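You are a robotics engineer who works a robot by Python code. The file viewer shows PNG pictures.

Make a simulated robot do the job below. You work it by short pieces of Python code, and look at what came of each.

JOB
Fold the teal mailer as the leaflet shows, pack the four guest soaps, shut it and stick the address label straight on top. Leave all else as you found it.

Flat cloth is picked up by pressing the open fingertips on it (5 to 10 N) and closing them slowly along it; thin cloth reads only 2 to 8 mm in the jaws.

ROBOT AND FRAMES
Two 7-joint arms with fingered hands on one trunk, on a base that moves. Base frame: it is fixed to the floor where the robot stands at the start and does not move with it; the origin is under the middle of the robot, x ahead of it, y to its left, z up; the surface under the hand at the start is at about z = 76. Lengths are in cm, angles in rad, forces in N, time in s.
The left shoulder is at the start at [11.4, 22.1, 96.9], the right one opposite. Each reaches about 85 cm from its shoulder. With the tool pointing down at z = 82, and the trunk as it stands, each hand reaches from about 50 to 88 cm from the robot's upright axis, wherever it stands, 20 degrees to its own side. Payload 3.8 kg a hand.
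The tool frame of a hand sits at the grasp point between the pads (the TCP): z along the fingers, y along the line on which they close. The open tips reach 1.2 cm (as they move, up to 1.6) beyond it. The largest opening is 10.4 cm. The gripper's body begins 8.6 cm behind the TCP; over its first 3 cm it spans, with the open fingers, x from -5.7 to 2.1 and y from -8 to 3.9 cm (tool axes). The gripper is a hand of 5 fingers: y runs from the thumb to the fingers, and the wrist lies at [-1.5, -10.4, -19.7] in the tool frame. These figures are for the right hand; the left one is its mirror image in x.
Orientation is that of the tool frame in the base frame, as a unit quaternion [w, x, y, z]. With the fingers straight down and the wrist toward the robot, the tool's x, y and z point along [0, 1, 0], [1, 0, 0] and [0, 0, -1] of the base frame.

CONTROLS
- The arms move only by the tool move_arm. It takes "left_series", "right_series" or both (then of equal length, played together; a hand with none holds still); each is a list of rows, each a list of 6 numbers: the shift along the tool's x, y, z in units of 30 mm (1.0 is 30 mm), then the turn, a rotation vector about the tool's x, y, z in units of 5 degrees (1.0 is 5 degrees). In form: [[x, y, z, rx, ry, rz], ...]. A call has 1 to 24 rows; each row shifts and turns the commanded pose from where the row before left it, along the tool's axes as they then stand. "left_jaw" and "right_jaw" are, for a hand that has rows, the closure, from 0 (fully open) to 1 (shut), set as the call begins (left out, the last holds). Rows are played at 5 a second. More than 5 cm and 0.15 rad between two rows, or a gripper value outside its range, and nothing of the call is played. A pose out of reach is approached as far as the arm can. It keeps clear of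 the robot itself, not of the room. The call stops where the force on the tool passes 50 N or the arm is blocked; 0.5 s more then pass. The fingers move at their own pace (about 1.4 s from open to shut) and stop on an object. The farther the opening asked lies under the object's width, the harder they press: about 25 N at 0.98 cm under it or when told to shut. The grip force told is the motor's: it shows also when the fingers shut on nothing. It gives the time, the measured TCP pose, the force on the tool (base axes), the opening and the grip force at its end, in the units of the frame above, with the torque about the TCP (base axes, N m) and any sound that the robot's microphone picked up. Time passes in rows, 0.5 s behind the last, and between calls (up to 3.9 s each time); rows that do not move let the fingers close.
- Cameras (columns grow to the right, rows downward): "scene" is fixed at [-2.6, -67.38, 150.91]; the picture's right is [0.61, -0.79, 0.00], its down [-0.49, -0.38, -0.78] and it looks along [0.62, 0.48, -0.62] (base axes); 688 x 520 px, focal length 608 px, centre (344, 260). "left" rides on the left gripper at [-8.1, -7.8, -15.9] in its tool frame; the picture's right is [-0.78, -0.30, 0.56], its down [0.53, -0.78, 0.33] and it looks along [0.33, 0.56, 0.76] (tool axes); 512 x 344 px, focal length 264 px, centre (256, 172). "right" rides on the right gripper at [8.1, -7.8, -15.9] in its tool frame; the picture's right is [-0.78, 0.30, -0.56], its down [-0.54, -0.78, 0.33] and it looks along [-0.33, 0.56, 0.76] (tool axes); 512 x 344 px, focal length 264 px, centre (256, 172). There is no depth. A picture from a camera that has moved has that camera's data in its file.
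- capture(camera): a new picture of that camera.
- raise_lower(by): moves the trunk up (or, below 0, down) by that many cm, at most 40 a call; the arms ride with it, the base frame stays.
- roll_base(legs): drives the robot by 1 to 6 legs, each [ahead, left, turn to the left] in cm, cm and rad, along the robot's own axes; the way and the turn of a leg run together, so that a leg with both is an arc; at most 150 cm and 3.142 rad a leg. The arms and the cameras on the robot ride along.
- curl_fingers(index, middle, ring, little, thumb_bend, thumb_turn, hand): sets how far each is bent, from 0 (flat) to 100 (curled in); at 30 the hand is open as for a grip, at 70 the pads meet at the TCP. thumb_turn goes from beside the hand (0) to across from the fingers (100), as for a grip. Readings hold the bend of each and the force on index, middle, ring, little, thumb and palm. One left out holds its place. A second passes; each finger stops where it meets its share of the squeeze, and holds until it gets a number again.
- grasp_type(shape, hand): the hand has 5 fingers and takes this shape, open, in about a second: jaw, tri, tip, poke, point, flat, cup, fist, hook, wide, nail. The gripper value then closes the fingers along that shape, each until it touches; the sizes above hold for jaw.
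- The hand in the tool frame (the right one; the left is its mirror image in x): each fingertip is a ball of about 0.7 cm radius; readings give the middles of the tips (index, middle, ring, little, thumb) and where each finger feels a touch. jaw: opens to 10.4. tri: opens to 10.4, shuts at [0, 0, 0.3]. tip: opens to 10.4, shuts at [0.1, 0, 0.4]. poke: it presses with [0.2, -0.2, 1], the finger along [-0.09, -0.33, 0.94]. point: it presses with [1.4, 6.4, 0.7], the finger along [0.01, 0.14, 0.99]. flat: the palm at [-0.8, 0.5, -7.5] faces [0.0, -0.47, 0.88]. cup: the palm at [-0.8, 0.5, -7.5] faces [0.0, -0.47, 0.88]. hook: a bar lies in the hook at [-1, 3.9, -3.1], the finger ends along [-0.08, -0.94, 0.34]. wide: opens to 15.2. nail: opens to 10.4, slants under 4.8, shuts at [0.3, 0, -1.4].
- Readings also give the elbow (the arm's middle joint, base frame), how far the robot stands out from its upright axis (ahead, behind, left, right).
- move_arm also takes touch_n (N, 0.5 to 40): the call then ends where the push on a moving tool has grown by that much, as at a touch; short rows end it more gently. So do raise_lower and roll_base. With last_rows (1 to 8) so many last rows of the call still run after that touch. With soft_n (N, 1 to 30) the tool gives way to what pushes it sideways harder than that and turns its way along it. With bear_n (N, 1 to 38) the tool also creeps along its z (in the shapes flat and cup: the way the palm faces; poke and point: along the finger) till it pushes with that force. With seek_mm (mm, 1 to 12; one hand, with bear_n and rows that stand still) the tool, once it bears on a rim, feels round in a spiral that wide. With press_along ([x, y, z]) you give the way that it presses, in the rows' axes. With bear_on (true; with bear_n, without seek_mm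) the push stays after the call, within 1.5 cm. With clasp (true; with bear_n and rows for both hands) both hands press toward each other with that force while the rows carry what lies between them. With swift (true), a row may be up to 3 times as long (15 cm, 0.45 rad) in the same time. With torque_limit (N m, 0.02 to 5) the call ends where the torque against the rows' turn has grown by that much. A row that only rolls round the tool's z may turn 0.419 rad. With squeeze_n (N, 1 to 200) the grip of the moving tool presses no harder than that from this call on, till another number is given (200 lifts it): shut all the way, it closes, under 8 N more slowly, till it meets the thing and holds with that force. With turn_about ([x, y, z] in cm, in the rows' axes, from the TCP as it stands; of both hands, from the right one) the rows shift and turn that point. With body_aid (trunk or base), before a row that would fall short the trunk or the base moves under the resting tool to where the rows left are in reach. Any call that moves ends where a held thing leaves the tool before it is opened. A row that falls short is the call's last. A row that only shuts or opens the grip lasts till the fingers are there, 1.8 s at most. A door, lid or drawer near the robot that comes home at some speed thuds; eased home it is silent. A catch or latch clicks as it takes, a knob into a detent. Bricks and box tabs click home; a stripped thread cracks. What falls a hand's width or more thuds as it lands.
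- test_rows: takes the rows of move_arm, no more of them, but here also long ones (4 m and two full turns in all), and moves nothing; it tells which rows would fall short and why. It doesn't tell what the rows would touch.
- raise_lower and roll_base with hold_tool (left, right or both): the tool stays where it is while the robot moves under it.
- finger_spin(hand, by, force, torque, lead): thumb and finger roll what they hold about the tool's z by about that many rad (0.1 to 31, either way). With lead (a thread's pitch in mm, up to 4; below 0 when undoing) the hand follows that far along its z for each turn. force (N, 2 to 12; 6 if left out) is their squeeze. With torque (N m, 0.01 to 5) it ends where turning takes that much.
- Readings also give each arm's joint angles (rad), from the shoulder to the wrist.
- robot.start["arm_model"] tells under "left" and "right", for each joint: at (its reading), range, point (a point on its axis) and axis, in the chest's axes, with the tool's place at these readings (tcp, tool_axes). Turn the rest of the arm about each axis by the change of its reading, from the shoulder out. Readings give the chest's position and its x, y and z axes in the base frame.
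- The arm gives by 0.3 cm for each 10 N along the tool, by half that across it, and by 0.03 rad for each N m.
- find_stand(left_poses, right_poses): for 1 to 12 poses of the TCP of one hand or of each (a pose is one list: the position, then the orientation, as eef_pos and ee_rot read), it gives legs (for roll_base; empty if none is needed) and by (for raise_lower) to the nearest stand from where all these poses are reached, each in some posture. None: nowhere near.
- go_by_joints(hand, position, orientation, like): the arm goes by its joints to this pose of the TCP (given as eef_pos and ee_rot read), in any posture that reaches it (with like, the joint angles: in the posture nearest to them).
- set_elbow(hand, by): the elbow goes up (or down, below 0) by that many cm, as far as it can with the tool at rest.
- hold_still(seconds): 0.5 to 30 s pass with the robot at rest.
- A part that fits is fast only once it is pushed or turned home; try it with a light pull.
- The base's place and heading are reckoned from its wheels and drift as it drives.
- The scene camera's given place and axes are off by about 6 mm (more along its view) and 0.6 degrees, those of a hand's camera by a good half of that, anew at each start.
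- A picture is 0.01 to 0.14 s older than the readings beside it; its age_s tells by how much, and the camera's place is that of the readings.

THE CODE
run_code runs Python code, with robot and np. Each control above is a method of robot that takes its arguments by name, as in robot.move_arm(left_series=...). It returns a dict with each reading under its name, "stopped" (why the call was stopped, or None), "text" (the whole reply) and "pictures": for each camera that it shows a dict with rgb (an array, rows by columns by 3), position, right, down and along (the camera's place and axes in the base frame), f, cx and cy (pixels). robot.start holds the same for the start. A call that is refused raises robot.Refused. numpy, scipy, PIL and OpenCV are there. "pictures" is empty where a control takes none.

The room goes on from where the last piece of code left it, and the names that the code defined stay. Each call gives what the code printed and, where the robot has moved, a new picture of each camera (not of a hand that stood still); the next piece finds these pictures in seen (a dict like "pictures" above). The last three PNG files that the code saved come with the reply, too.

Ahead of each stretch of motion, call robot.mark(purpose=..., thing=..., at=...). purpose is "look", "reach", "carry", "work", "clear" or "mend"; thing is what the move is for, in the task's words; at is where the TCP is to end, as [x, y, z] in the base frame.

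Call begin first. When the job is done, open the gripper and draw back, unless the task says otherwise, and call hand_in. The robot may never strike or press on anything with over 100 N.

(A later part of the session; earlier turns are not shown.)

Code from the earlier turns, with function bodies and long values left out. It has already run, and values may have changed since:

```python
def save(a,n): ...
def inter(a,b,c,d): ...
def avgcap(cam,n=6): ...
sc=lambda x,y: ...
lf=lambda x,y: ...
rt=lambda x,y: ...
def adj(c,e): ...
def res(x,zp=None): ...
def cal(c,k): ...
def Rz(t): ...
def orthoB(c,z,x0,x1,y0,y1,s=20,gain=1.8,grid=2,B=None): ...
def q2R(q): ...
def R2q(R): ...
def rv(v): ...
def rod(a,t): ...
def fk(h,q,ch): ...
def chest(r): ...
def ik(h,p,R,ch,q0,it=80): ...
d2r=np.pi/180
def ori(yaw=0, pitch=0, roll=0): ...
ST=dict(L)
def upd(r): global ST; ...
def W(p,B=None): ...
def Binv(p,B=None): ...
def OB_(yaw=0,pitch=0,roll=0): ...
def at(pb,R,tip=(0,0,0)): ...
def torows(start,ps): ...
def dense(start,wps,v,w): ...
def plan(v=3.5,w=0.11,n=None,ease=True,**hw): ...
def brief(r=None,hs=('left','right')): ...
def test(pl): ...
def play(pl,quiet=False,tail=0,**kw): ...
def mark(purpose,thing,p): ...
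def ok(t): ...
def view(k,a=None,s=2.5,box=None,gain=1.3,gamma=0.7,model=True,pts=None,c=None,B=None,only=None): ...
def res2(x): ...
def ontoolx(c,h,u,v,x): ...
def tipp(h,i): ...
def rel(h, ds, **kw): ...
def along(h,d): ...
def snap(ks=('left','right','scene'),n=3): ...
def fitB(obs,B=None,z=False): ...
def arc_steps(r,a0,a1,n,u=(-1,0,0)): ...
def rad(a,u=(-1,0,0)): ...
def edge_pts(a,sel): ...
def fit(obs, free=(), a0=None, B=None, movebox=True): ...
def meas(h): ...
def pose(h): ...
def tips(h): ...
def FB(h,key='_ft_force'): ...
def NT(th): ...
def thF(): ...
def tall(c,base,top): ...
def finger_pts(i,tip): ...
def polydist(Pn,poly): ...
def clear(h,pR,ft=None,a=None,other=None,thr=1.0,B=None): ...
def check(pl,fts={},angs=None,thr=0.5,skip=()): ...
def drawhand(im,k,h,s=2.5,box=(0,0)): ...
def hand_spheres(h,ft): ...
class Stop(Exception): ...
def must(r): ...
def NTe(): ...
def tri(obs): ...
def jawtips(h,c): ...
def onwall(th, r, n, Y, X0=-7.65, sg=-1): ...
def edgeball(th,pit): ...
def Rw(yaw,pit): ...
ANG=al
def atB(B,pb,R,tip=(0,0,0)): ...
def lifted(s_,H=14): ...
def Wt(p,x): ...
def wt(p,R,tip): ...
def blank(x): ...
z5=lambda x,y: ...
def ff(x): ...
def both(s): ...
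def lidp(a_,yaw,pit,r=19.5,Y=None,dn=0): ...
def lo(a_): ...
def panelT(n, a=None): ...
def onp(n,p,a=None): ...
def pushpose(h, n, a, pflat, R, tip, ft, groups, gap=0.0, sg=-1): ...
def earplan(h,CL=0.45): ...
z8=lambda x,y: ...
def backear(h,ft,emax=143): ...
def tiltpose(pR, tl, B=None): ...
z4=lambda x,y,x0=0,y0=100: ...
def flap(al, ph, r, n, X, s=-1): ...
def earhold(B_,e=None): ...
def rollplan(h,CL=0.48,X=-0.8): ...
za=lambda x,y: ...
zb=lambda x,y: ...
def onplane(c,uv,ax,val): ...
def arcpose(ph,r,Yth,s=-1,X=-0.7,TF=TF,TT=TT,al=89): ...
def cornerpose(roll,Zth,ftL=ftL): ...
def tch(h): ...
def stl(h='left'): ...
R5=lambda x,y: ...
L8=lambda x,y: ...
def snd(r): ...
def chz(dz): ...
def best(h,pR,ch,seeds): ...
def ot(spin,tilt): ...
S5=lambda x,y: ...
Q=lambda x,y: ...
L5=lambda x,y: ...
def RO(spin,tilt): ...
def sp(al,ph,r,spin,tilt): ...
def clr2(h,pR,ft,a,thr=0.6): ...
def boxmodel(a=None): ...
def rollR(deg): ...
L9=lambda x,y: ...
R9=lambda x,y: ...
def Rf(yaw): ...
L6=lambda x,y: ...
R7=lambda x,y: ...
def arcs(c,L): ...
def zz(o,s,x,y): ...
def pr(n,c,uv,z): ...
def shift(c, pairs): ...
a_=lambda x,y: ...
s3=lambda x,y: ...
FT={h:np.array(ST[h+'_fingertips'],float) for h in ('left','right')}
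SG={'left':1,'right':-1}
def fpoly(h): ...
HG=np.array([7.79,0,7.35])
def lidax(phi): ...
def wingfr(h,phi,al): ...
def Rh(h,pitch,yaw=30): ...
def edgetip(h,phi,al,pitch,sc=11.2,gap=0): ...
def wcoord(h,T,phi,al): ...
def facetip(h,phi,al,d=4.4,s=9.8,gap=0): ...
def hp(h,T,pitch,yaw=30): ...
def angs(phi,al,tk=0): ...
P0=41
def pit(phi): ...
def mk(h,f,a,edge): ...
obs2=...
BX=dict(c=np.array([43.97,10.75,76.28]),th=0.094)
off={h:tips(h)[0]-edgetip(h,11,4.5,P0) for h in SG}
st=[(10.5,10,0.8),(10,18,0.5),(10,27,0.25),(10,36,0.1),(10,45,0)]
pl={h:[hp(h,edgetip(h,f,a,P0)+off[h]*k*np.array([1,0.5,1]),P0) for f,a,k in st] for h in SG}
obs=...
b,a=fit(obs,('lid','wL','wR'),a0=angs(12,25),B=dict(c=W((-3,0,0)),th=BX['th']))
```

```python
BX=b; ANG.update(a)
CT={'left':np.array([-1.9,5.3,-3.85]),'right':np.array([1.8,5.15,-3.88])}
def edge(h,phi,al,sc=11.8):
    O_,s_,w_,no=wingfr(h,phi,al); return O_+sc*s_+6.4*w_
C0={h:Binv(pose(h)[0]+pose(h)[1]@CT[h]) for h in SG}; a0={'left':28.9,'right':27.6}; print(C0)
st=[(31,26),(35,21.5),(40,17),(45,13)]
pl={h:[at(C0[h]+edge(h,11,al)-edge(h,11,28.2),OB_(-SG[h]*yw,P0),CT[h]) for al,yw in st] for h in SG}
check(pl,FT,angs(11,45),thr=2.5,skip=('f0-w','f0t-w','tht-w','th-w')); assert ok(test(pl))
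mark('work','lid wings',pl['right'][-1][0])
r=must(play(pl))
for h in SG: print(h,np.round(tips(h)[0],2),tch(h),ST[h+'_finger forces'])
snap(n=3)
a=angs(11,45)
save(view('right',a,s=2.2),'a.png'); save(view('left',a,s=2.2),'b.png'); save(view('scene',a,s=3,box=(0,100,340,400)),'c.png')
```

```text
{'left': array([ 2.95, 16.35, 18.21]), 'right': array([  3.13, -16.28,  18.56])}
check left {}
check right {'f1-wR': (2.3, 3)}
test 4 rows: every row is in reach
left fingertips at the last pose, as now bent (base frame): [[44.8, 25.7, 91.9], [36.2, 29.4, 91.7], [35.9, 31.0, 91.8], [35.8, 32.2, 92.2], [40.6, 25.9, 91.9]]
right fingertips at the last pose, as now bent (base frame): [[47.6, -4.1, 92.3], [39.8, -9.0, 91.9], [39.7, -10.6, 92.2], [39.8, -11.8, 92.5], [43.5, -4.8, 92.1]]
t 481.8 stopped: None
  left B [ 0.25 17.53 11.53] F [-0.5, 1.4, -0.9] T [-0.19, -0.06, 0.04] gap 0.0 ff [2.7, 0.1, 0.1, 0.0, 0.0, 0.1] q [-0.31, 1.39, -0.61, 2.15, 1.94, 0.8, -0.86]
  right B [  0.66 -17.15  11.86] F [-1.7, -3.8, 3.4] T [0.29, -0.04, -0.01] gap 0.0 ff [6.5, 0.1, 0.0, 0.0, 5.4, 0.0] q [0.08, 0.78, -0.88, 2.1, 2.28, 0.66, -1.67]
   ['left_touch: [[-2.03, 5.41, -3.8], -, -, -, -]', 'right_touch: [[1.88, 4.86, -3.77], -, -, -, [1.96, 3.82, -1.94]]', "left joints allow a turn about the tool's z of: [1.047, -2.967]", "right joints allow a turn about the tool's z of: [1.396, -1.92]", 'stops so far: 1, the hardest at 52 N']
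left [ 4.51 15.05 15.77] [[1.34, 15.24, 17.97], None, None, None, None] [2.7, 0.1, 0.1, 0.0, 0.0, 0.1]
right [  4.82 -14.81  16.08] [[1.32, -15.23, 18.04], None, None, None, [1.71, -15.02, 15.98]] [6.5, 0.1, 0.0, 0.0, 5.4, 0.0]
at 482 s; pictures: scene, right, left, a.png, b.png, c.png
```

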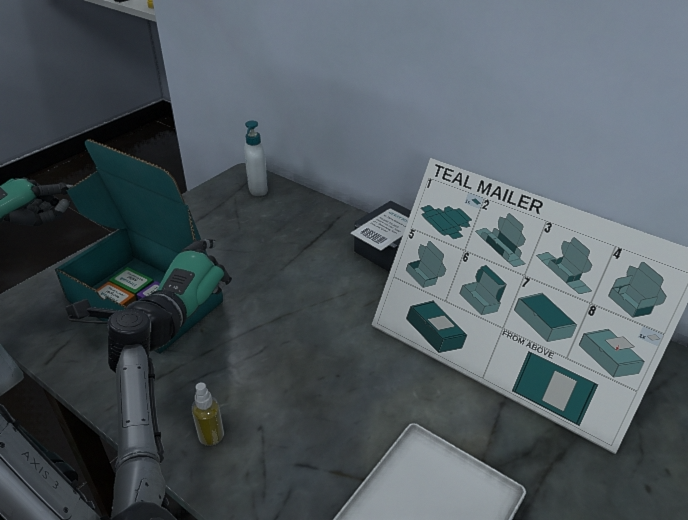

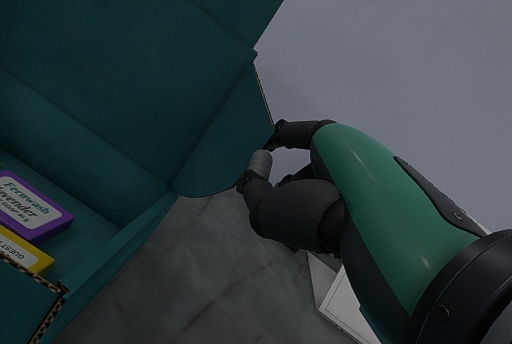

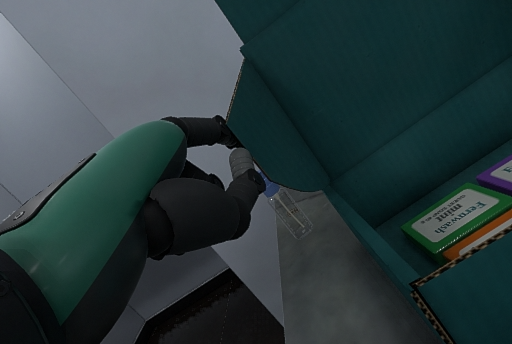

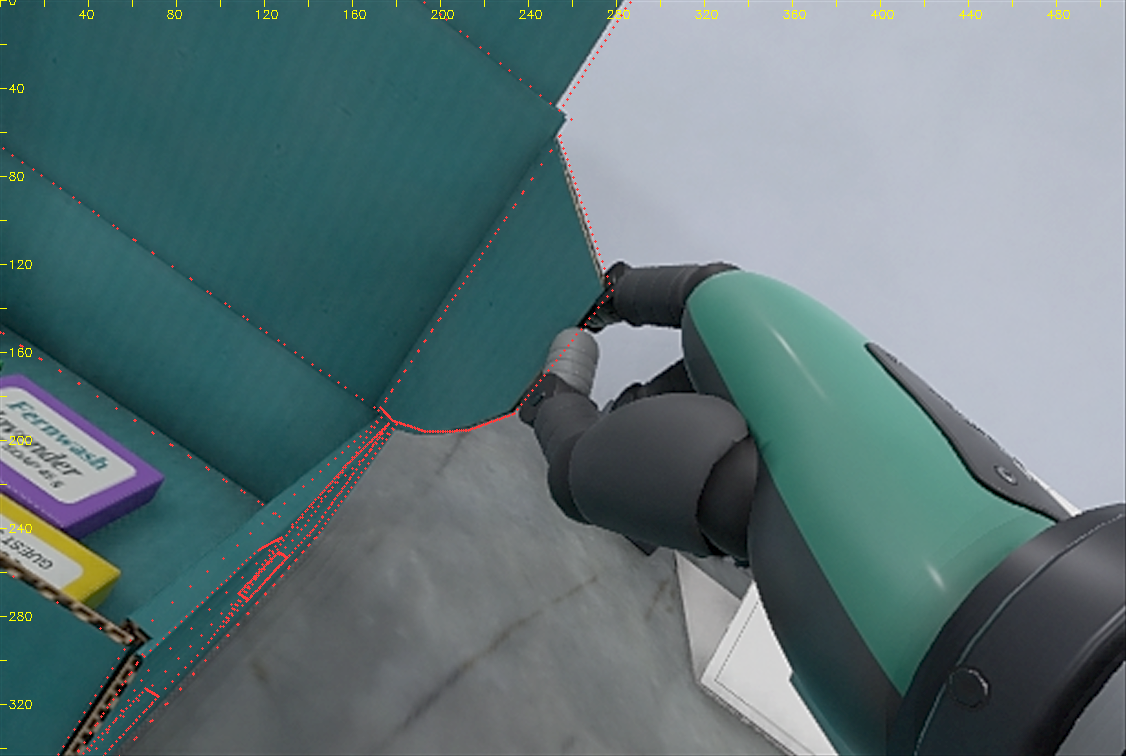

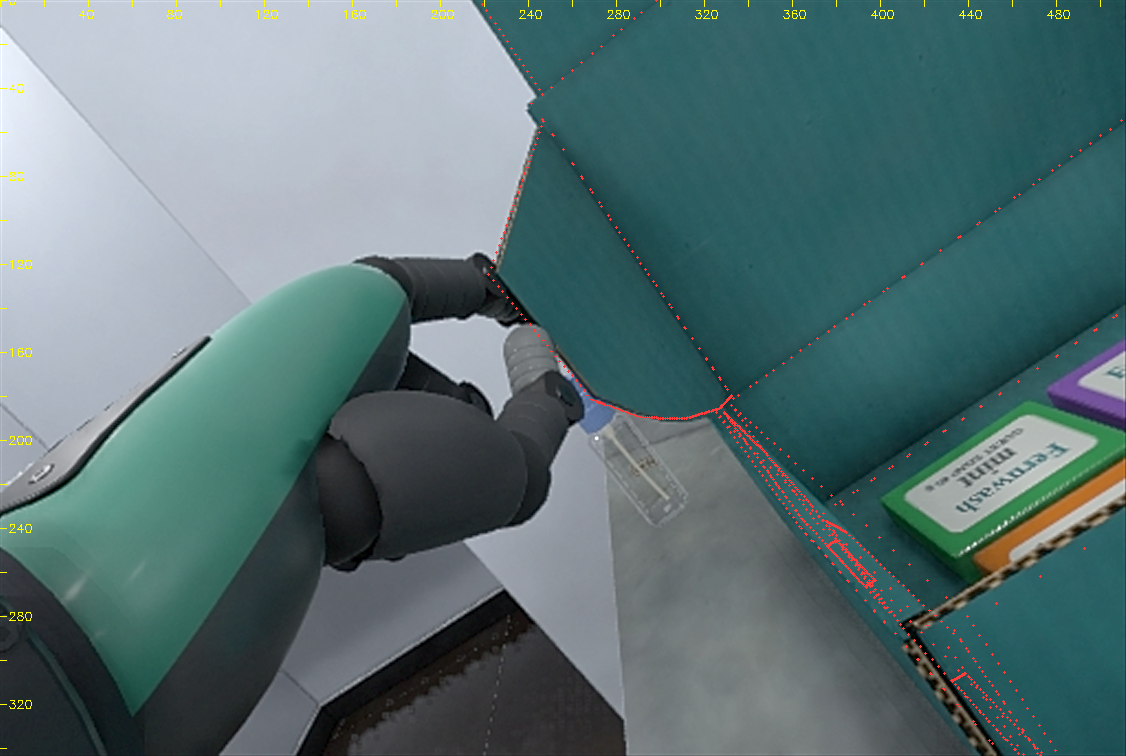

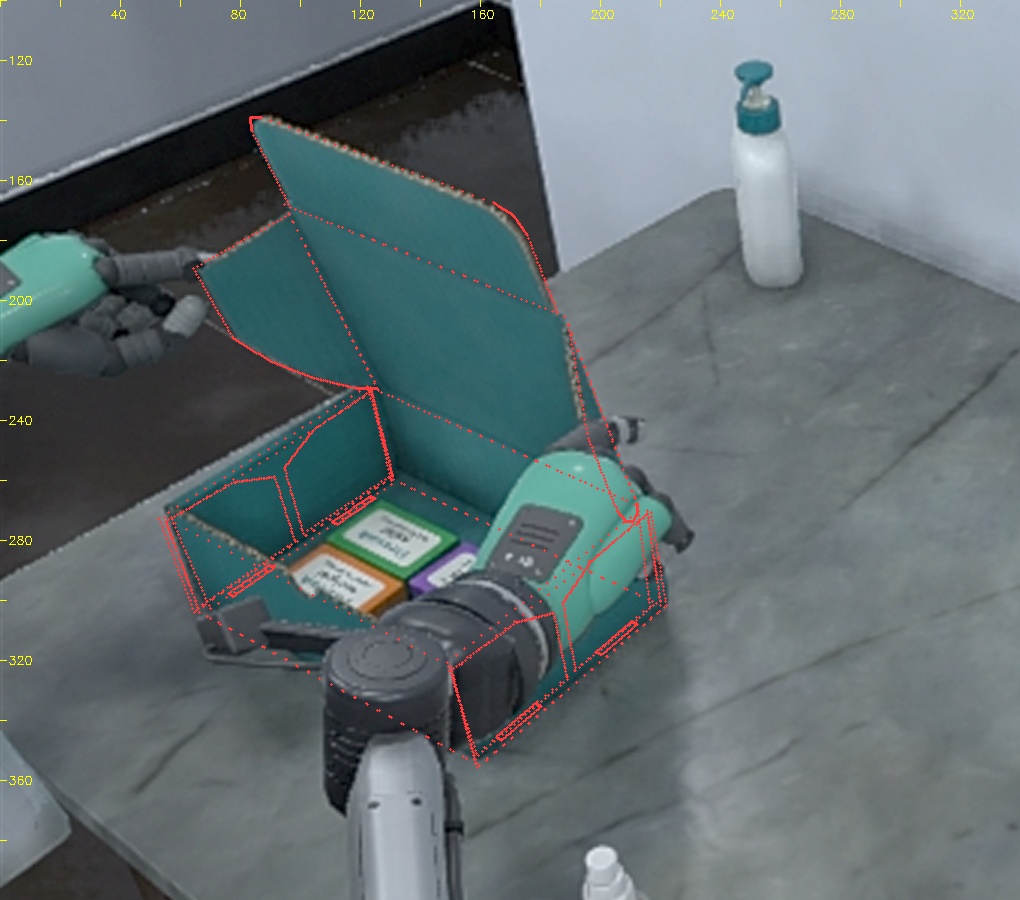

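```python
for h in ('right','left'):
    r=upd(robot.curl_fingers(thumb_turn=100,hand=h)); brief(r,(h,)); print(ST[h+'_fingertips'],ST[h+'_bend'])
for h in SG: print(h,np.round(tips(h)[0],2),tch(h),ST[h+'_finger forces'])
snap(n=3)
a=angs(11,47)
save(view('right',a,s=2.2),'a.png'); save(view('left',a,s=2.2),'b.png'); save(view('scene',a,s=3,box=(0,100,340,400)),'c.png')
```

```text
t 482.7 stopped: None
  right B [  0.62 -17.15  11.82] F [-1.6, -4.1, 3.1] T [0.26, -0.02, 0.0] gap 2.54 ff [4.9, 0.1, 0.0, 0.0, 3.4, 0.0] q [0.08, 0.78, -0.88, 2.1, 2.27, 0.66, -1.67]
   ['left_mean force: [-0.43, 2.77, -0.75]', 'left_touch: [[-1.92, 5.25, -3.69], -, -, -, -]', 'right_mean force: [-0.78, -3.52, 2.85]', 'right_touch: [[1.89, 5.03, -3.85], -, -, -, [1.96, 3.73, -2.09]]', 'stops so far: 1, the hardest at 52 N']
[[1.45, 6.21, 0.01], [-0.98, -0.71, -5.75], [-2.56, -1.03, -6.33], [-3.7, -0.99, -6.69], [1.52, 3.24, -2.75]] [30.0, 100.0, 100.0, 100.0, 100.0, 90.0]
t 483.6 stopped: None
  left B [ 0.34 17.3  11.68] F [-0.3, 3.0, 0.1] T [-0.15, 0.0, 0.04] gap 2.6 ff [2.6, 0.0, 0.0, 0.0, 0.0, 0.0] q [-0.31, 1.39, -0.61, 2.15, 1.94, 0.8, -0.86]
   ['left_mean force: [-0.08, 2.72, 0.17]', 'left_touch: [[-2.06, 5.33, -3.77], -, -, -, -]', 'right_mean force: [-0.96, -3.4, 2.46]', 'right_touch: [[1.88, 5.03, -3.81], -, -, -, [2.0, 3.79, -2.1]]', 'stops so far: 1, the hardest at 52 N']
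[[-1.46, 6.25, -0.01], [0.95, -0.66, -5.81], [2.51, -1.01, -6.23], [3.64, -1.01, -6.74], [-1.04, 3.09, -2.69]] [29.0, 100.0, 100.0, 100.0, 99.0, 94.0]
left [ 4.58 14.89 15.84] [[1.35, 15.04, 18.06], None, None, None, None] [2.6, 0.0, 0.0, 0.0, 0.0, 0.0]
right [  4.78 -14.8   16.02] [[1.37, -15.2, 18.12], None, None, None, [1.53, -15.0, 16.02]] [5.1, 0.0, 0.1, 0.0, 3.5, 0.1]
at 484 s; pictures: scene, right, left, a.png, b.png, c.png
```

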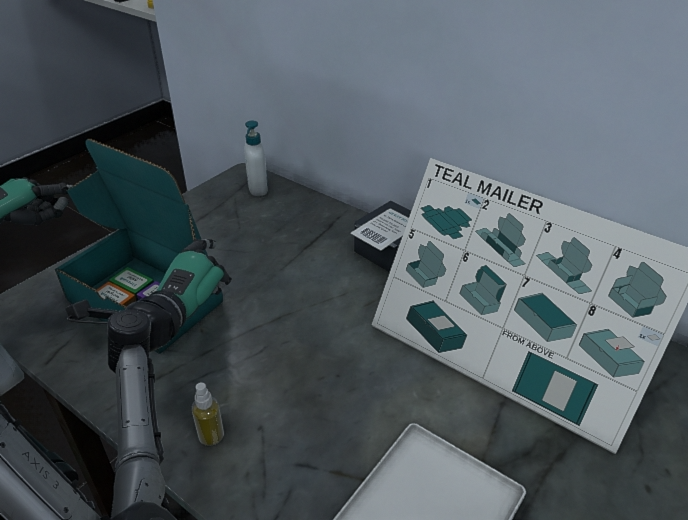

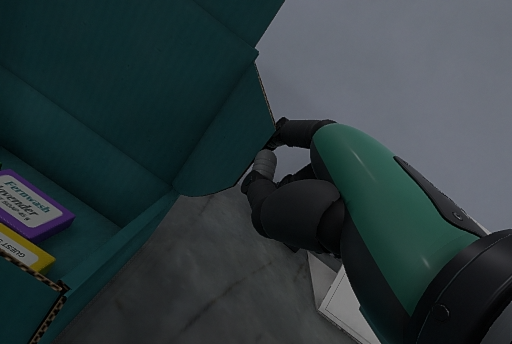

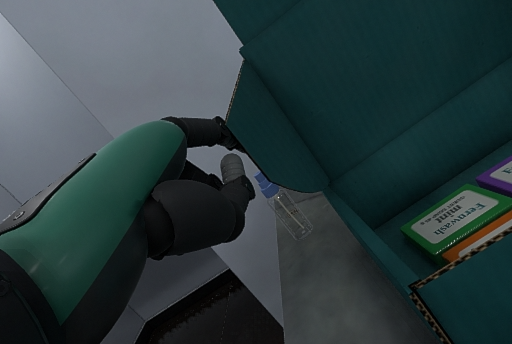

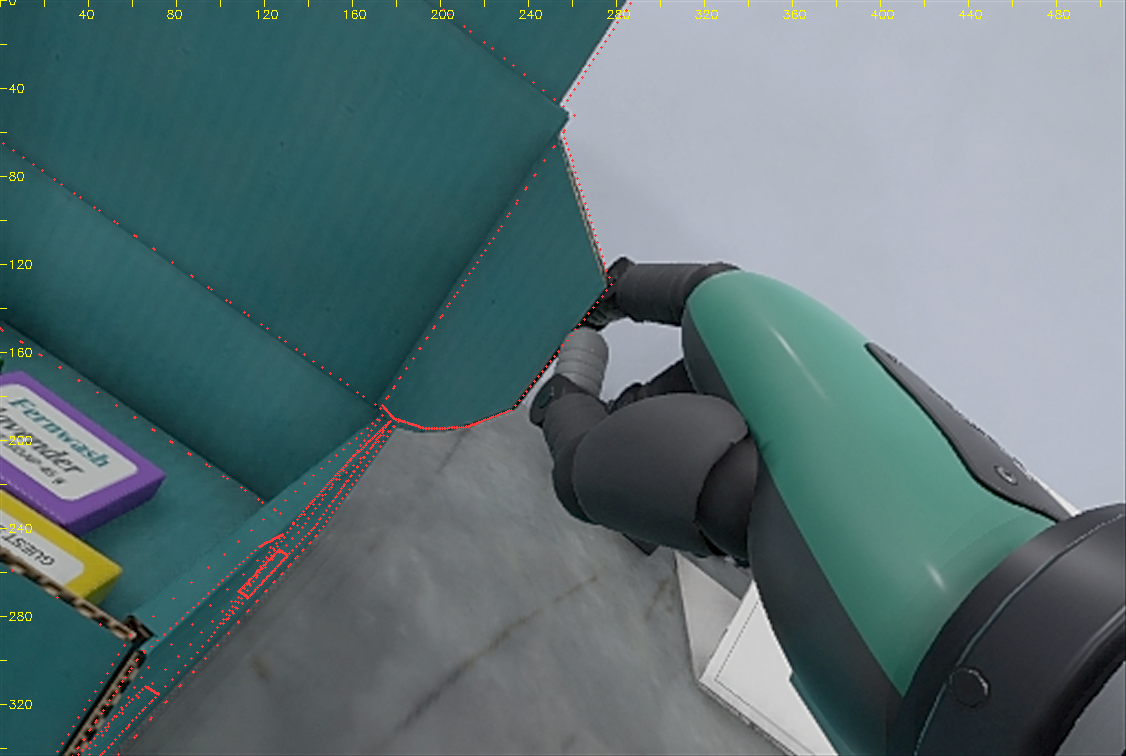

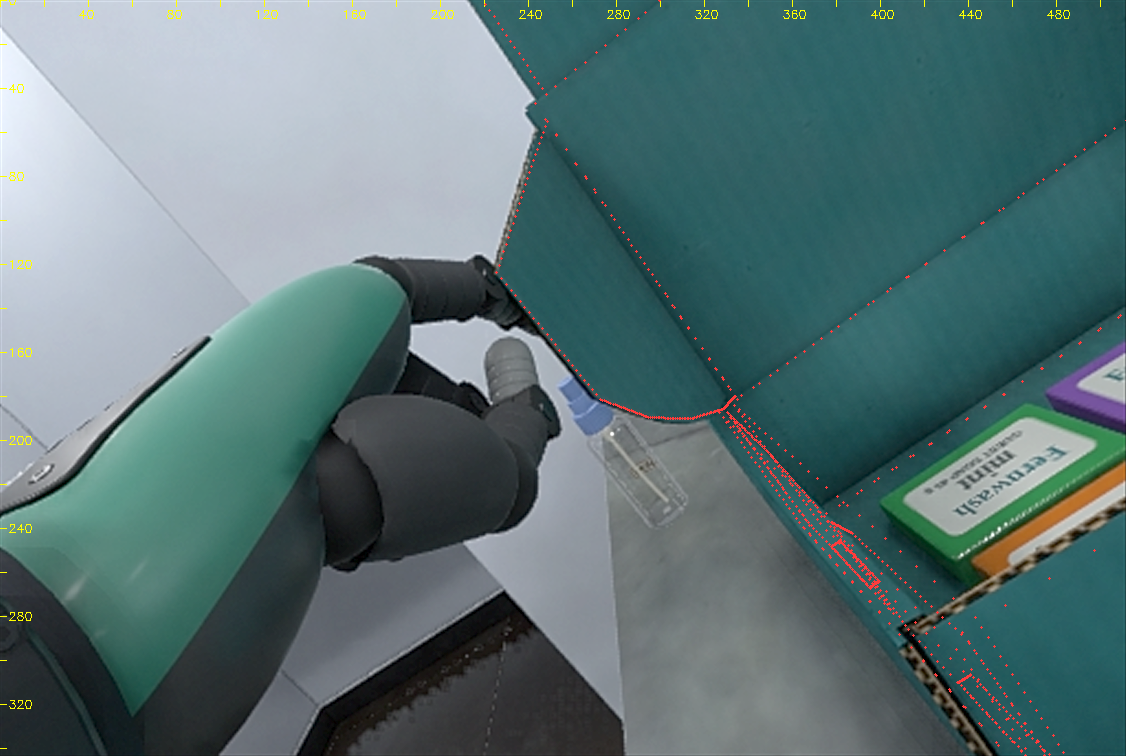

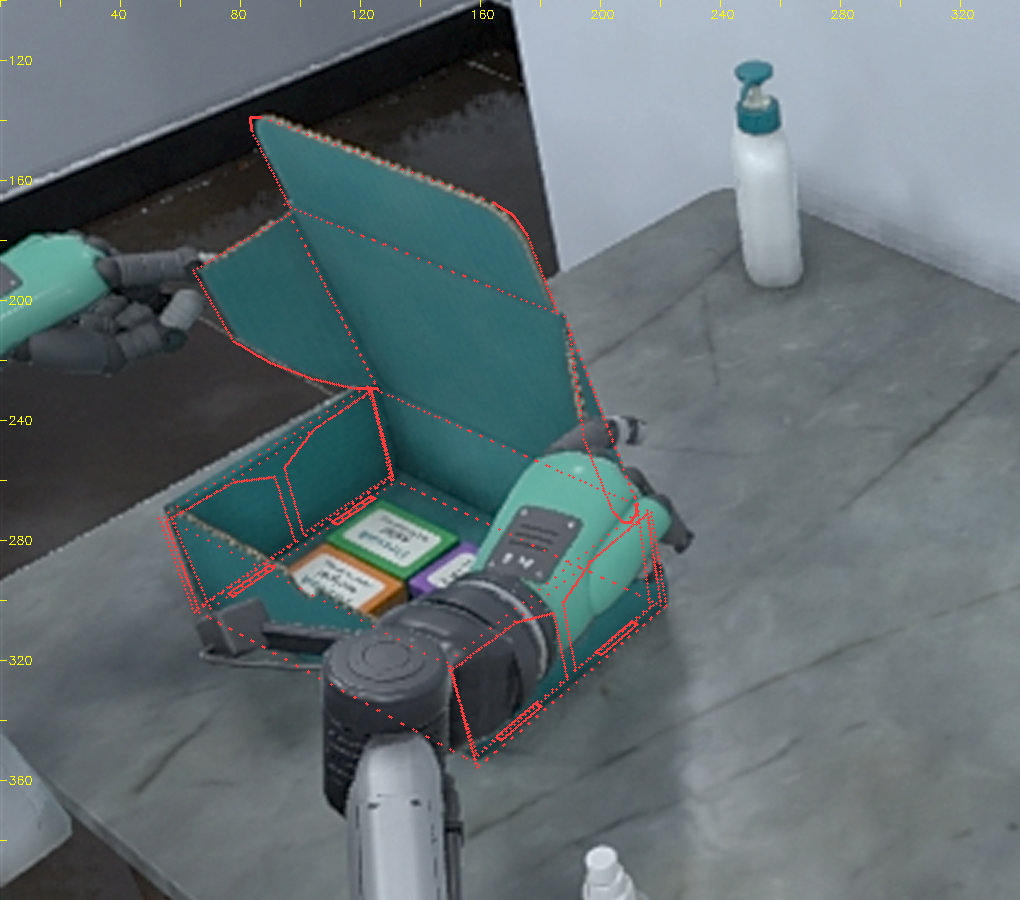

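```python
obs=[('right','wR',5,a_(605,283)),('right','wR',6,a_(560,135)),('right','lid',1,a_(569,117)),('right','lid',0,a_(381,410)),('right','F',1,a_(137,638)),
('left','wL',5,a_(497,266)),('left','wL',6,a_(537,125)),('left','lid',2,a_(527,108)),('left','lid',3,a_(722,410)),('left','F',2,a_(908,628)),
('scene','wL',5,s3(196,270)),('scene','F',2,s3(165,510)),('scene','lid',1,s3(564,318))]
b,a=fit(obs,('lid','wL','wR'),a0=angs(11,47)); print(Binv(b['c']))
BX=b; ANG.update(a); FT={h:np.array(ST[h+'_fingertips'],float) for h in SG}
CT={'left':np.array([-2.0,5.3,-3.78]),'right':np.array([1.9,5.05,-3.85])}
C0={h:Binv(pose(h)[0]+pose(h)[1]@CT[h]) for h in SG}; a0={'left':a['wL'],'right':a['wR']}; f0=a['lid']-1
print(C0,{h:np.round(edge(h,f0,a0[h]),2) for h in SG})
def ph1(h,al): return at(C0[h]+edge(h,f0,al)-edge(h,f0,a0[h]),OB_(-SG[h]*13,P0),CT[h])
for h in SG:
    for al in (a0[h],60,70,75,80,85):
        p_,R_=ph1(h,al); print(h,round(al),np.round(wcoord(h,Binv(p_+R_@FT[h][0]),f0,al),2))
```

```text
box [41.66 10.67 76.28] 0.074 {'lid': np.float64(12.1), 'wL': np.float64(49.9), 'wR': np.float64(46.5)} res [ 0.3 -1.  -0.5 -2.2  0.6 -1.9 -1.1 -2.4 -1.1 -1.3  0.7  3.1  2.7  0.5  1.9  0.5  4.1 -5.6 10.8 -1.   0.3 -0.2  0.8  0.4 -0.1 -1.5]
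[0.32 0.24 0.  ]
{'left': array([ 0.82, 14.81, 18.03]), 'right': array([  1.3 , -15.29,  18.07])} {'left': array([ 0.7 , 14.92, 17.98]), 'right': array([  0.96, -15.21,  18.03])}
left 50 [4.01 9.02 1.61]
left 60 [3.77 9.02 1.17]
left 70 [3.6  9.02 0.7 ]
left 75 [3.55 9.02 0.45]
left 80 [3.52 9.02 0.2 ]
left 85 [ 3.52  9.02 -0.05]
right 46 [3.85 9.   2.08]
right 60 [3.43 9.   1.43]
right 70 [3.23 9.   0.89]
right 75 [3.16 9.   0.61]
right 80 [3.12 9.   0.33]
right 85 [3.11 9.   0.04]
at 484 s; pictures: none, as the robot has not moved
```

```python
DSh={'left':(3.6,9.02),'right':(3.2,9.0)}
def ph2(h,f,al,yw,pt): return hp(h,facetip(h,f,al,*DSh[h]),pt,yw)
pl={h:[ph1(h,54 if h=='left' else 52),ph1(h,61),ph1(h,69)]+[ph2(h,f0,al,yw,P0) for al,yw in [(77,14),(85,15.5),(93,17),(100,18.5)]] for h in SG}
check(pl,FT,[angs(f0,x) for x in (53,61,69,77,85,93,100)],thr=1.5,skip=('f0-w','f0t-w')); assert ok(test(pl))
print(np.round([Binv(p_+R_@FT['right'][0]) for p_,R_ in pl['right']],2))
r=must(play(pl))
for h in SG: print(h,np.round(tips(h)[0],2),tch(h),ST[h+'_finger forces'])
snap(n=3)
a=angs(f0,100)
save(view('right',a,s=2.2),'a.png'); save(view('left',a,s=2.2),'b.png'); save(view('scene',a,s=3,box=(0,100,340,400)),'c.png')
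```

```text
check left {'tht-wL': (0.6, 0)}
check right {'tht-wR': (0.0, 0)}
test 7 rows: every row is in reach
left fingertips at the last pose, as now bent (base frame): [[43.5, 21.9, 91.7], [35.3, 26.5, 91.5], [35.2, 28.1, 91.6], [35.2, 29.3, 92.0], [39.5, 23.3, 91.6]]
right fingertips at the last pose, as now bent (base frame): [[45.4, -0.1, 91.8], [38.1, -5.8, 91.6], [38.1, -7.5, 91.8], [38.3, -8.7, 92.1], [41.7, -1.6, 91.8]]
[[  4.32 -14.49  15.84]
 [  3.78 -13.65  15.73]
 [  3.41 -12.84  15.66]
 [  3.17 -12.29  15.61]
 [  2.99 -11.87  15.58]
 [  2.87 -11.42  15.55]
 [  2.82 -11.02  15.54]]
t 485.0 stopped: stopped in row 5 (right hand): the held thing left the tool; the commanded pose is now the measured one
  left B [-1.32 15.13 11.49] F [-0.7, 2.3, -0.2] T [-0.07, -0.01, 0.0] gap 2.6 ff [1.4, 0.0, 0.0, 0.0, 0.0, 0.0] q [-0.31, 1.35, -0.62, 2.18, 1.95, 0.8, -0.93]
  right B [ -0.75 -15.13  11.54] F [0.6, -2.0, 0.7] T [0.12, 0.01, -0.05] gap 2.45 ff [1.4, 0.0, 0.0, 0.0, 0.1, 0.0] q [0.06, 0.71, -0.92, 2.1, 2.24, 0.74, -1.72]
   ['left_touch: [[-2.08, 5.36, -3.85], -, -, -, -]', 'right_touch: [[2.25, 5.1, -3.98], -, -, -, -]', "left joints allow a turn about the tool's z of: [1.047, -2.793]", "right joints allow a turn about the tool's z of: [1.222, -1.92]", 'stops so far: 1, the hardest at 52 N', 'stopped in row 5 (right hand): the held thing left the tool; the commanded pose is now the measured one']
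Traceback (most recent call last):
  File "code236", line 6, in <module>
    r=must(play(pl))
  File "code38", line 4, in must
    if r['stopped']: raise Stop(r['stopped'])
                     ^^^^^^^^^^^^^^^^^^^^^^^^
Stop: stopped in row 5 (right hand): the held thing left the tool; the commanded pose is now the measured one
at 485 s; pictures: scene, right, left
```

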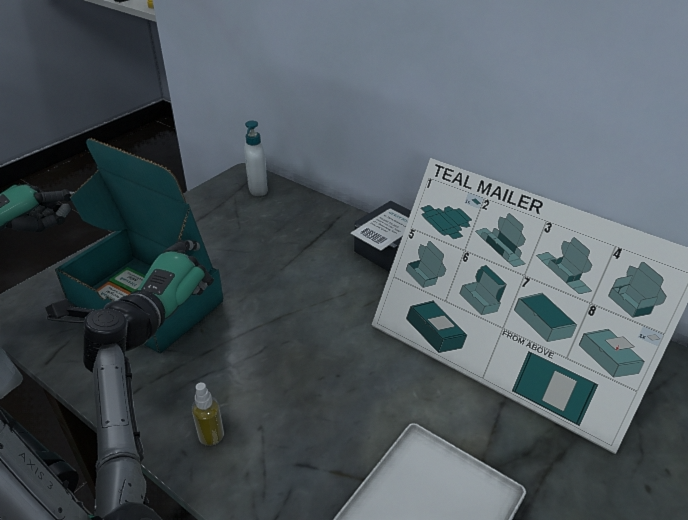

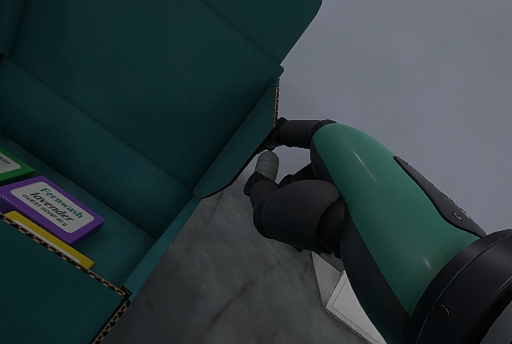

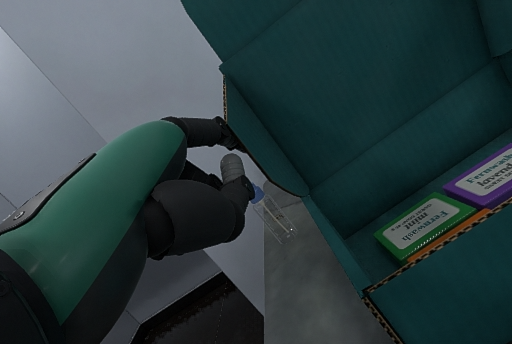

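```python
for h in SG: print(h,np.round(tips(h)[0],2),np.round(facetip(h,f0,77,*DSh[h]),2))
FT={h:np.array(ST[h+'_fingertips'],float) for h in SG}
pl={h:[ph2(h,f0,al,yw,P0) for al,yw in [(77,14),(85,15.5),(93,17),(100,18.5)]] for h in SG}
r=must(play(pl))
for h in SG: print(h,np.round(tips(h)[0],2),tch(h),ST[h+'_finger forces'])
snap(n=3)
a=angs(f0,100)
save(view('right',a,s=2.2),'a.png'); save(view('left',a,s=2.2),'b.png'); save(view('scene',a,s=3,box=(0,100,340,400)),'c.png')
```

```text
left [ 2.93 12.69 15.63] [ 2.78 12.38 15.56]
right [  3.42 -12.55  15.52] [  3.17 -12.29  15.61]
t 486.3 stopped: None
  left B [-1.43 13.98 11.36] F [0.0, 3.2, 1.3] T [-0.16, 0.0, 0.18] gap 2.56 ff [3.3, 0.0, 0.0, 0.0, 0.0, 0.1] q [-0.3, 1.36, -0.63, 2.17, 1.86, 0.72, -0.88]
  right B [ -1.05 -14.18  11.65] F [1.9, -3.6, -1.1] T [0.15, 0.04, -0.2] gap 2.43 ff [3.6, 0.0, 0.0, 0.1, 0.0, 0.1] q [0.09, 0.75, -0.94, 2.1, 2.25, 0.64, -1.72]
   ['left_touch: [[-1.68, 6.76, 0.6], -, -, -, -]', 'right_touch: [[1.77, 6.52, 0.63], -, -, -, -]', "left joints allow a turn about the tool's z of: [0.873, -2.793]", "right joints allow a turn about the tool's z of: [1.396, -1.92]", 'stops so far: 1, the hardest at 52 N']
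left [ 2.64 11.41 15.48] [[3.24, 10.69, 15.38], None, None, None, None] [3.3, 0.0, 0.0, 0.0, 0.0, 0.1]
right [  2.85 -11.47  15.48] [[3.46, -10.84, 15.43], None, None, None, None] [3.6, 0.0, 0.0, 0.1, 0.0, 0.1]
at 486 s; pictures: scene, right, left, a.png, b.png, c.png
```

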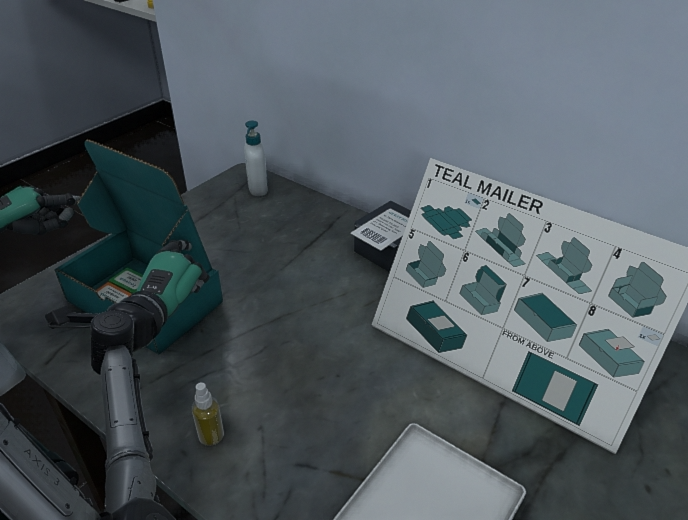

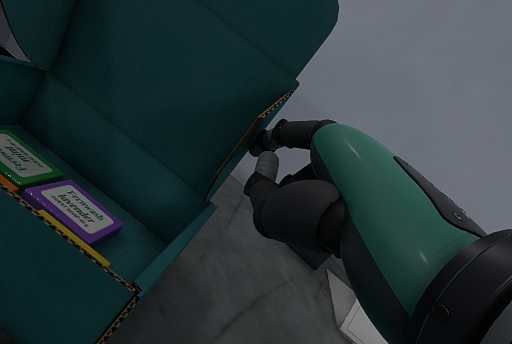

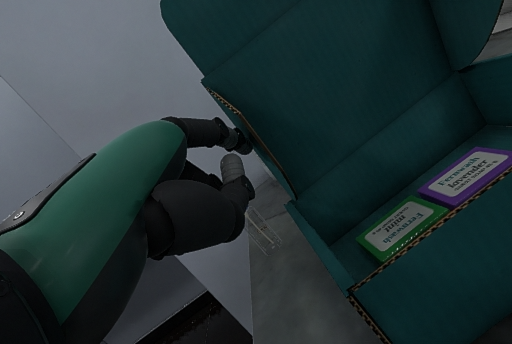

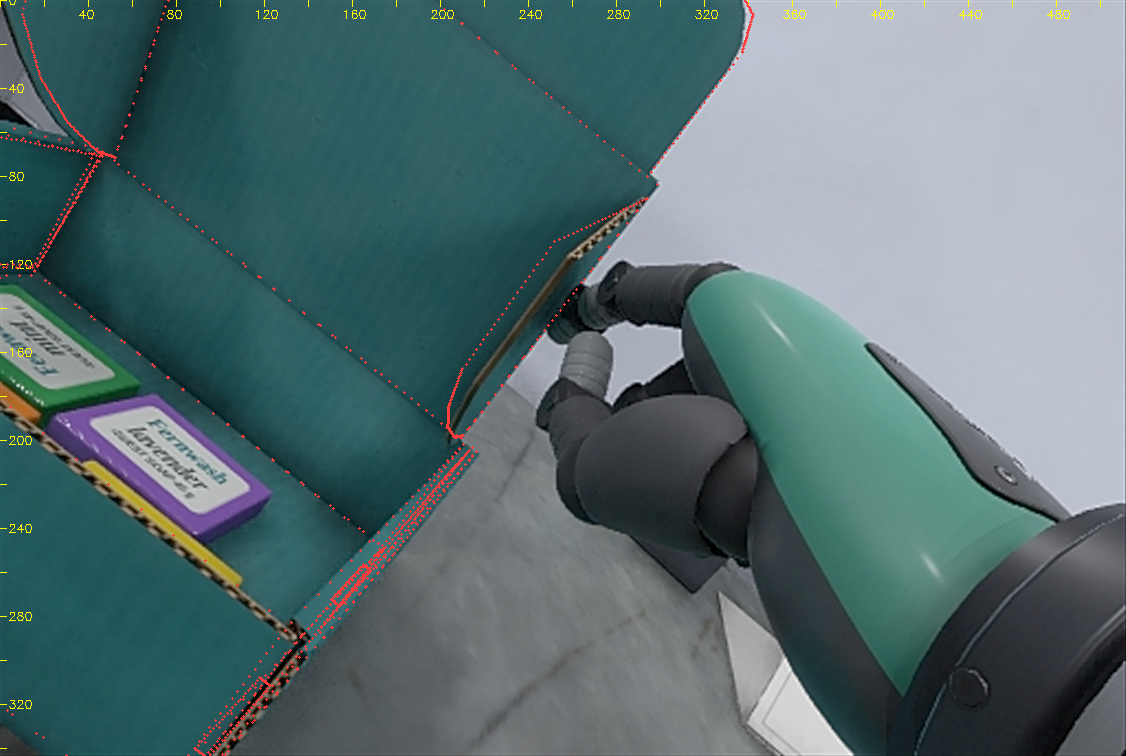

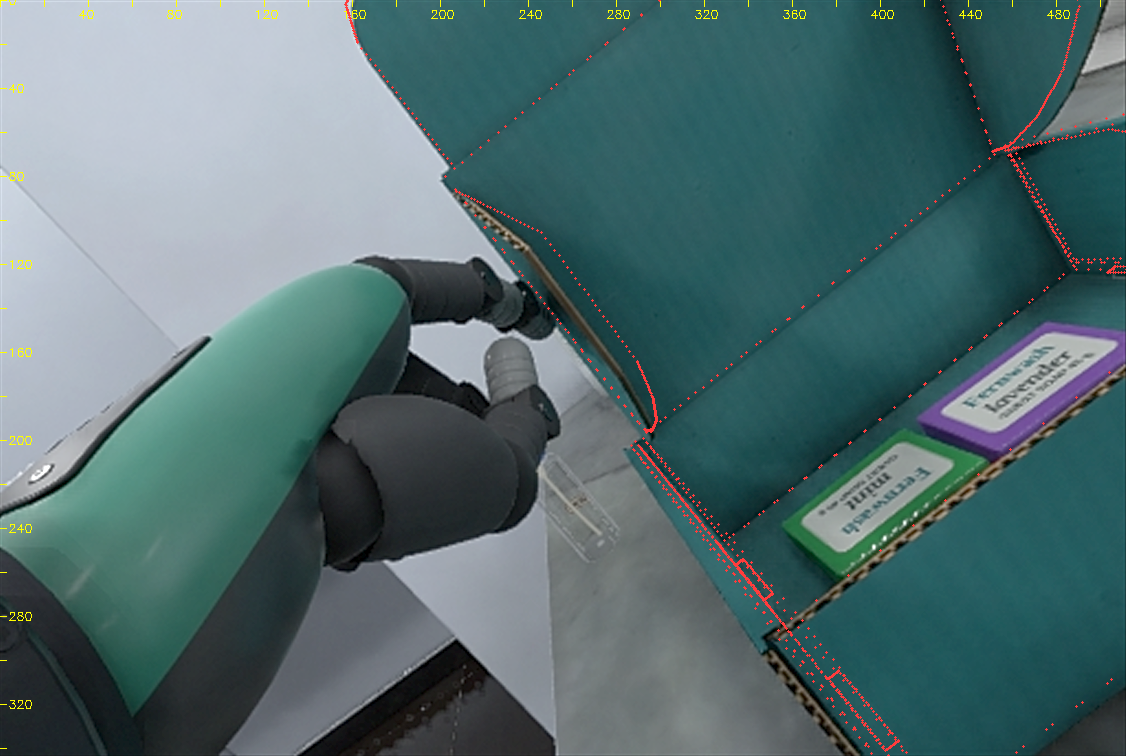

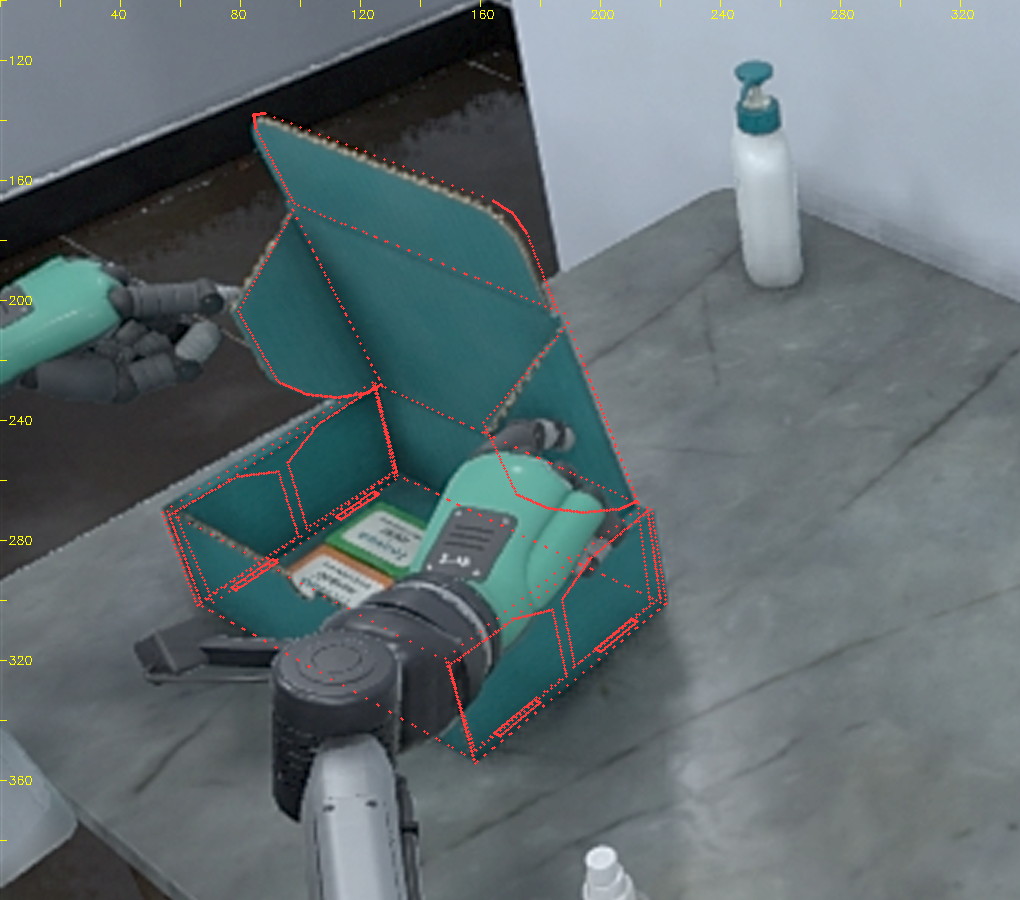

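```python
obs=[('right','wR',5,a_(574,258)),('right','wR',6,a_(644,200)),('right','lid',1,a_(658,183)),('right','lid',0,a_(458,440)),('right','F',1,a_(305,635)),
('left','wL',5,a_(526,247)),('left','wL',6,a_(456,194)),('left','lid',2,a_(442,179)),('left','lid',3,a_(652,436)),('left','F',2,a_(768,636)),
('scene','wL',5,s3(232,308)),('scene','F',2,s3(165,511)),('scene','wR',5,s3(488,432)),('scene','oR',3,s3(667,603))]
b,a=fit(obs,('lid','wL','wR'),a0=angs(11,94)); print(Binv(b['c']))
BX=b; ANG.update(a); f0=a['lid']-1; FT={h:np.array(ST[h+'_fingertips'],float) for h in SG}
T0={h:Binv(pose(h)[0]+pose(h)[1]@FT[h][0]) for h in SG}; print(T0)
def RR_(h,yw,pt,ro): return OB_(-SG[h]*yw,pt)@rv(np.array([0,0.14,0.99])*(-SG[h])*ro*d2r)
def swing(h,f,din):
    v=T0[h]-HG; v=rv([0,-(f-f0)*d2r,0])@v; return HG+v-np.array([0,SG[h]*din,0])
SW=[(f0+1,0.25,19,40,4),(f0+5,0.4,19.5,39,8),(23,0.4,20.5,37,11),(30,0.4,21.5,35,12),(37,0.4,22.5,33,12),(44,0.4,23.5,31,12),(51,0.4,24.5,29,12),(57,0.4,25,27,12)]
sq={h:[at(swing(h,f,di),RR_(h,yw,pt,ro),FT[h][0]) for f,di,yw,pt,ro in SW] for h in SG}
check(sq,FT,[angs(x[0],100) for x in SW],thr=1.5,skip=('f0t-w',)); assert ok(test(sq))
print(np.round([Binv(p_+R_@FT['right'][0]) for p_,R_ in sq['right']],2))
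```

```text
box [41.61 10.77 76.28] 0.065 {'lid': np.float64(12.3), 'wL': np.float64(95.1), 'wR': np.float64(91.6)} res [-0.5  0.3  0.1 -1.1 -1.1 -0.1  0.5 -0.9 -5.8 -0.4 -0.1 -0.5 -0.4 -0.9  0.6 -0.8 -3.2 -1.7  4.4 -3.5 -0.9  0.2  0.4 -0.4  1.  -0.4 -1.1  0.3]
[-0.05  0.11  0.  ]
{'left': array([ 2.59, 11.23, 15.44]), 'right': array([  2.94, -11.46,  15.5 ])}
check left {'f0-wL': (0.1, 7), 'th-oL': (0.8, 7), 'th-F': (1.0, 7), 'th-eFL': (1.2, 7), 'f0t-iL': (1.2, 7), 'tht-wL': (1.3, 7), 'th-iL': (1.3, 7), 'f0t-oL': (1.4, 7), 'tht-oL': (1.4, 7)}
check right {'f0-wR': (0.3, 6), 'tht-wR': (1.3, 7), 'f0-lid': (1.3, 7), 'th-oR': (1.4, 7), 'f0t-iR': (1.5, 7)}
test 8 rows: every row is in reach
left fingertips at the last pose, as now bent (base frame): [[39.2, 21.3, 85.5], [31.1, 25.5, 87.3], [30.9, 27.1, 87.4], [31.0, 28.3, 87.7], [35.3, 22.5, 86.5]]
right fingertips at the last pose, as now bent (base frame): [[40.8, -0.2, 85.9], [33.6, -5.5, 87.8], [33.6, -7.1, 88.0], [33.8, -8.3, 88.2], [37.4, -1.7, 87.1]]
[[  2.79 -11.21  15.41]
 [  2.24 -11.06  15.04]
 [  1.39 -11.06  14.34]
 [  0.58 -11.06  13.51]
 [ -0.11 -11.06  12.59]
 [ -0.69 -11.06  11.59]
 [ -1.15 -11.06  10.52]
 [ -1.43 -11.06   9.57]]
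at 486 s; pictures: scene
```

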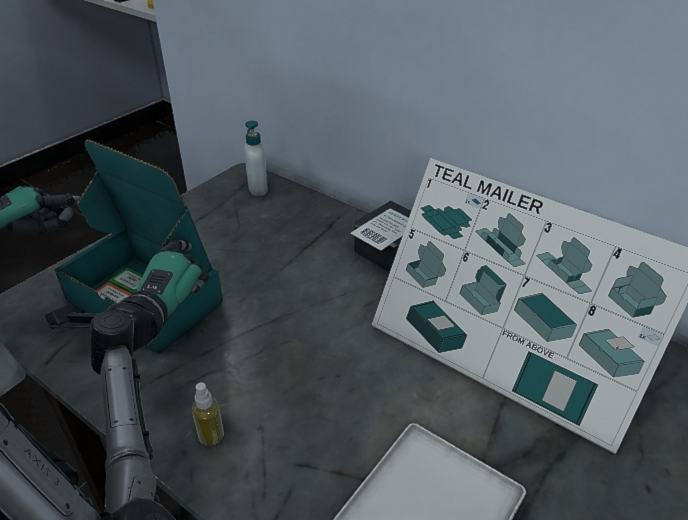

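```python
kk={'left':0.85,'right':1.3}
sq={h:[at(swing(h,f,di*kk[h]),RR_(h,yw,pt,ro),FT[h][0]) for f,di,yw,pt,ro in SW] for h in SG}
mark('work','lid',sq['right'][-1][0])
r=must(play({h:sq[h][:4] for h in SG}))
for h in SG: print(h,np.round(tips(h)[0],2),tch(h),ST[h+'_finger forces'])
snap(n=3)
a=angs(30,99)
save(view('right',a,s=2.2),'a.png'); save(view('left',a,s=2.2),'b.png'); save(view('scene',a,s=3,box=(0,100,340,400)),'c.png')
```

```text
t 487.7 stopped: None
  left B [-4.72 12.54  9.68] F [0.6, 1.0, 1.4] T [-0.07, -0.07, 0.06] gap 2.65 ff [1.5, 0.0, 0.0, 0.0, 0.0, 0.0] q [-0.34, 1.35, -0.65, 2.24, 2.04, 0.76, -0.91]
  right B [ -4.2  -12.84  10.  ] F [0.0, -1.7, 0.8] T [0.05, -0.01, -0.08] gap 2.48 ff [1.7, 0.1, 0.0, 0.1, 0.0, 0.0] q [0.02, 0.69, -0.96, 2.15, 2.35, 0.78, -1.71]
   ['left_touch: [[-1.79, 6.88, 0.54], -, -, -, -]', 'right_touch: [[2.01, 6.69, 0.57], -, -, -, -]', "left joints allow a turn about the tool's z of: [0.873, -2.618]", "right joints allow a turn about the tool's z of: [1.222, -5.585]", 'stops so far: 1, the hardest at 52 N']
left [ 0.14 10.68 13.36] [[0.84, 10.0, 13.35], None, None, None, None] [1.5, 0.0, 0.0, 0.0, 0.0, 0.0]
right [  0.5  -10.76  13.59] [[1.17, -10.1, 13.57], None, None, None, None] [1.7, 0.1, 0.0, 0.1, 0.0, 0.0]
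at 488 s; pictures: scene, right, left, a.png, b.png, c.png
```

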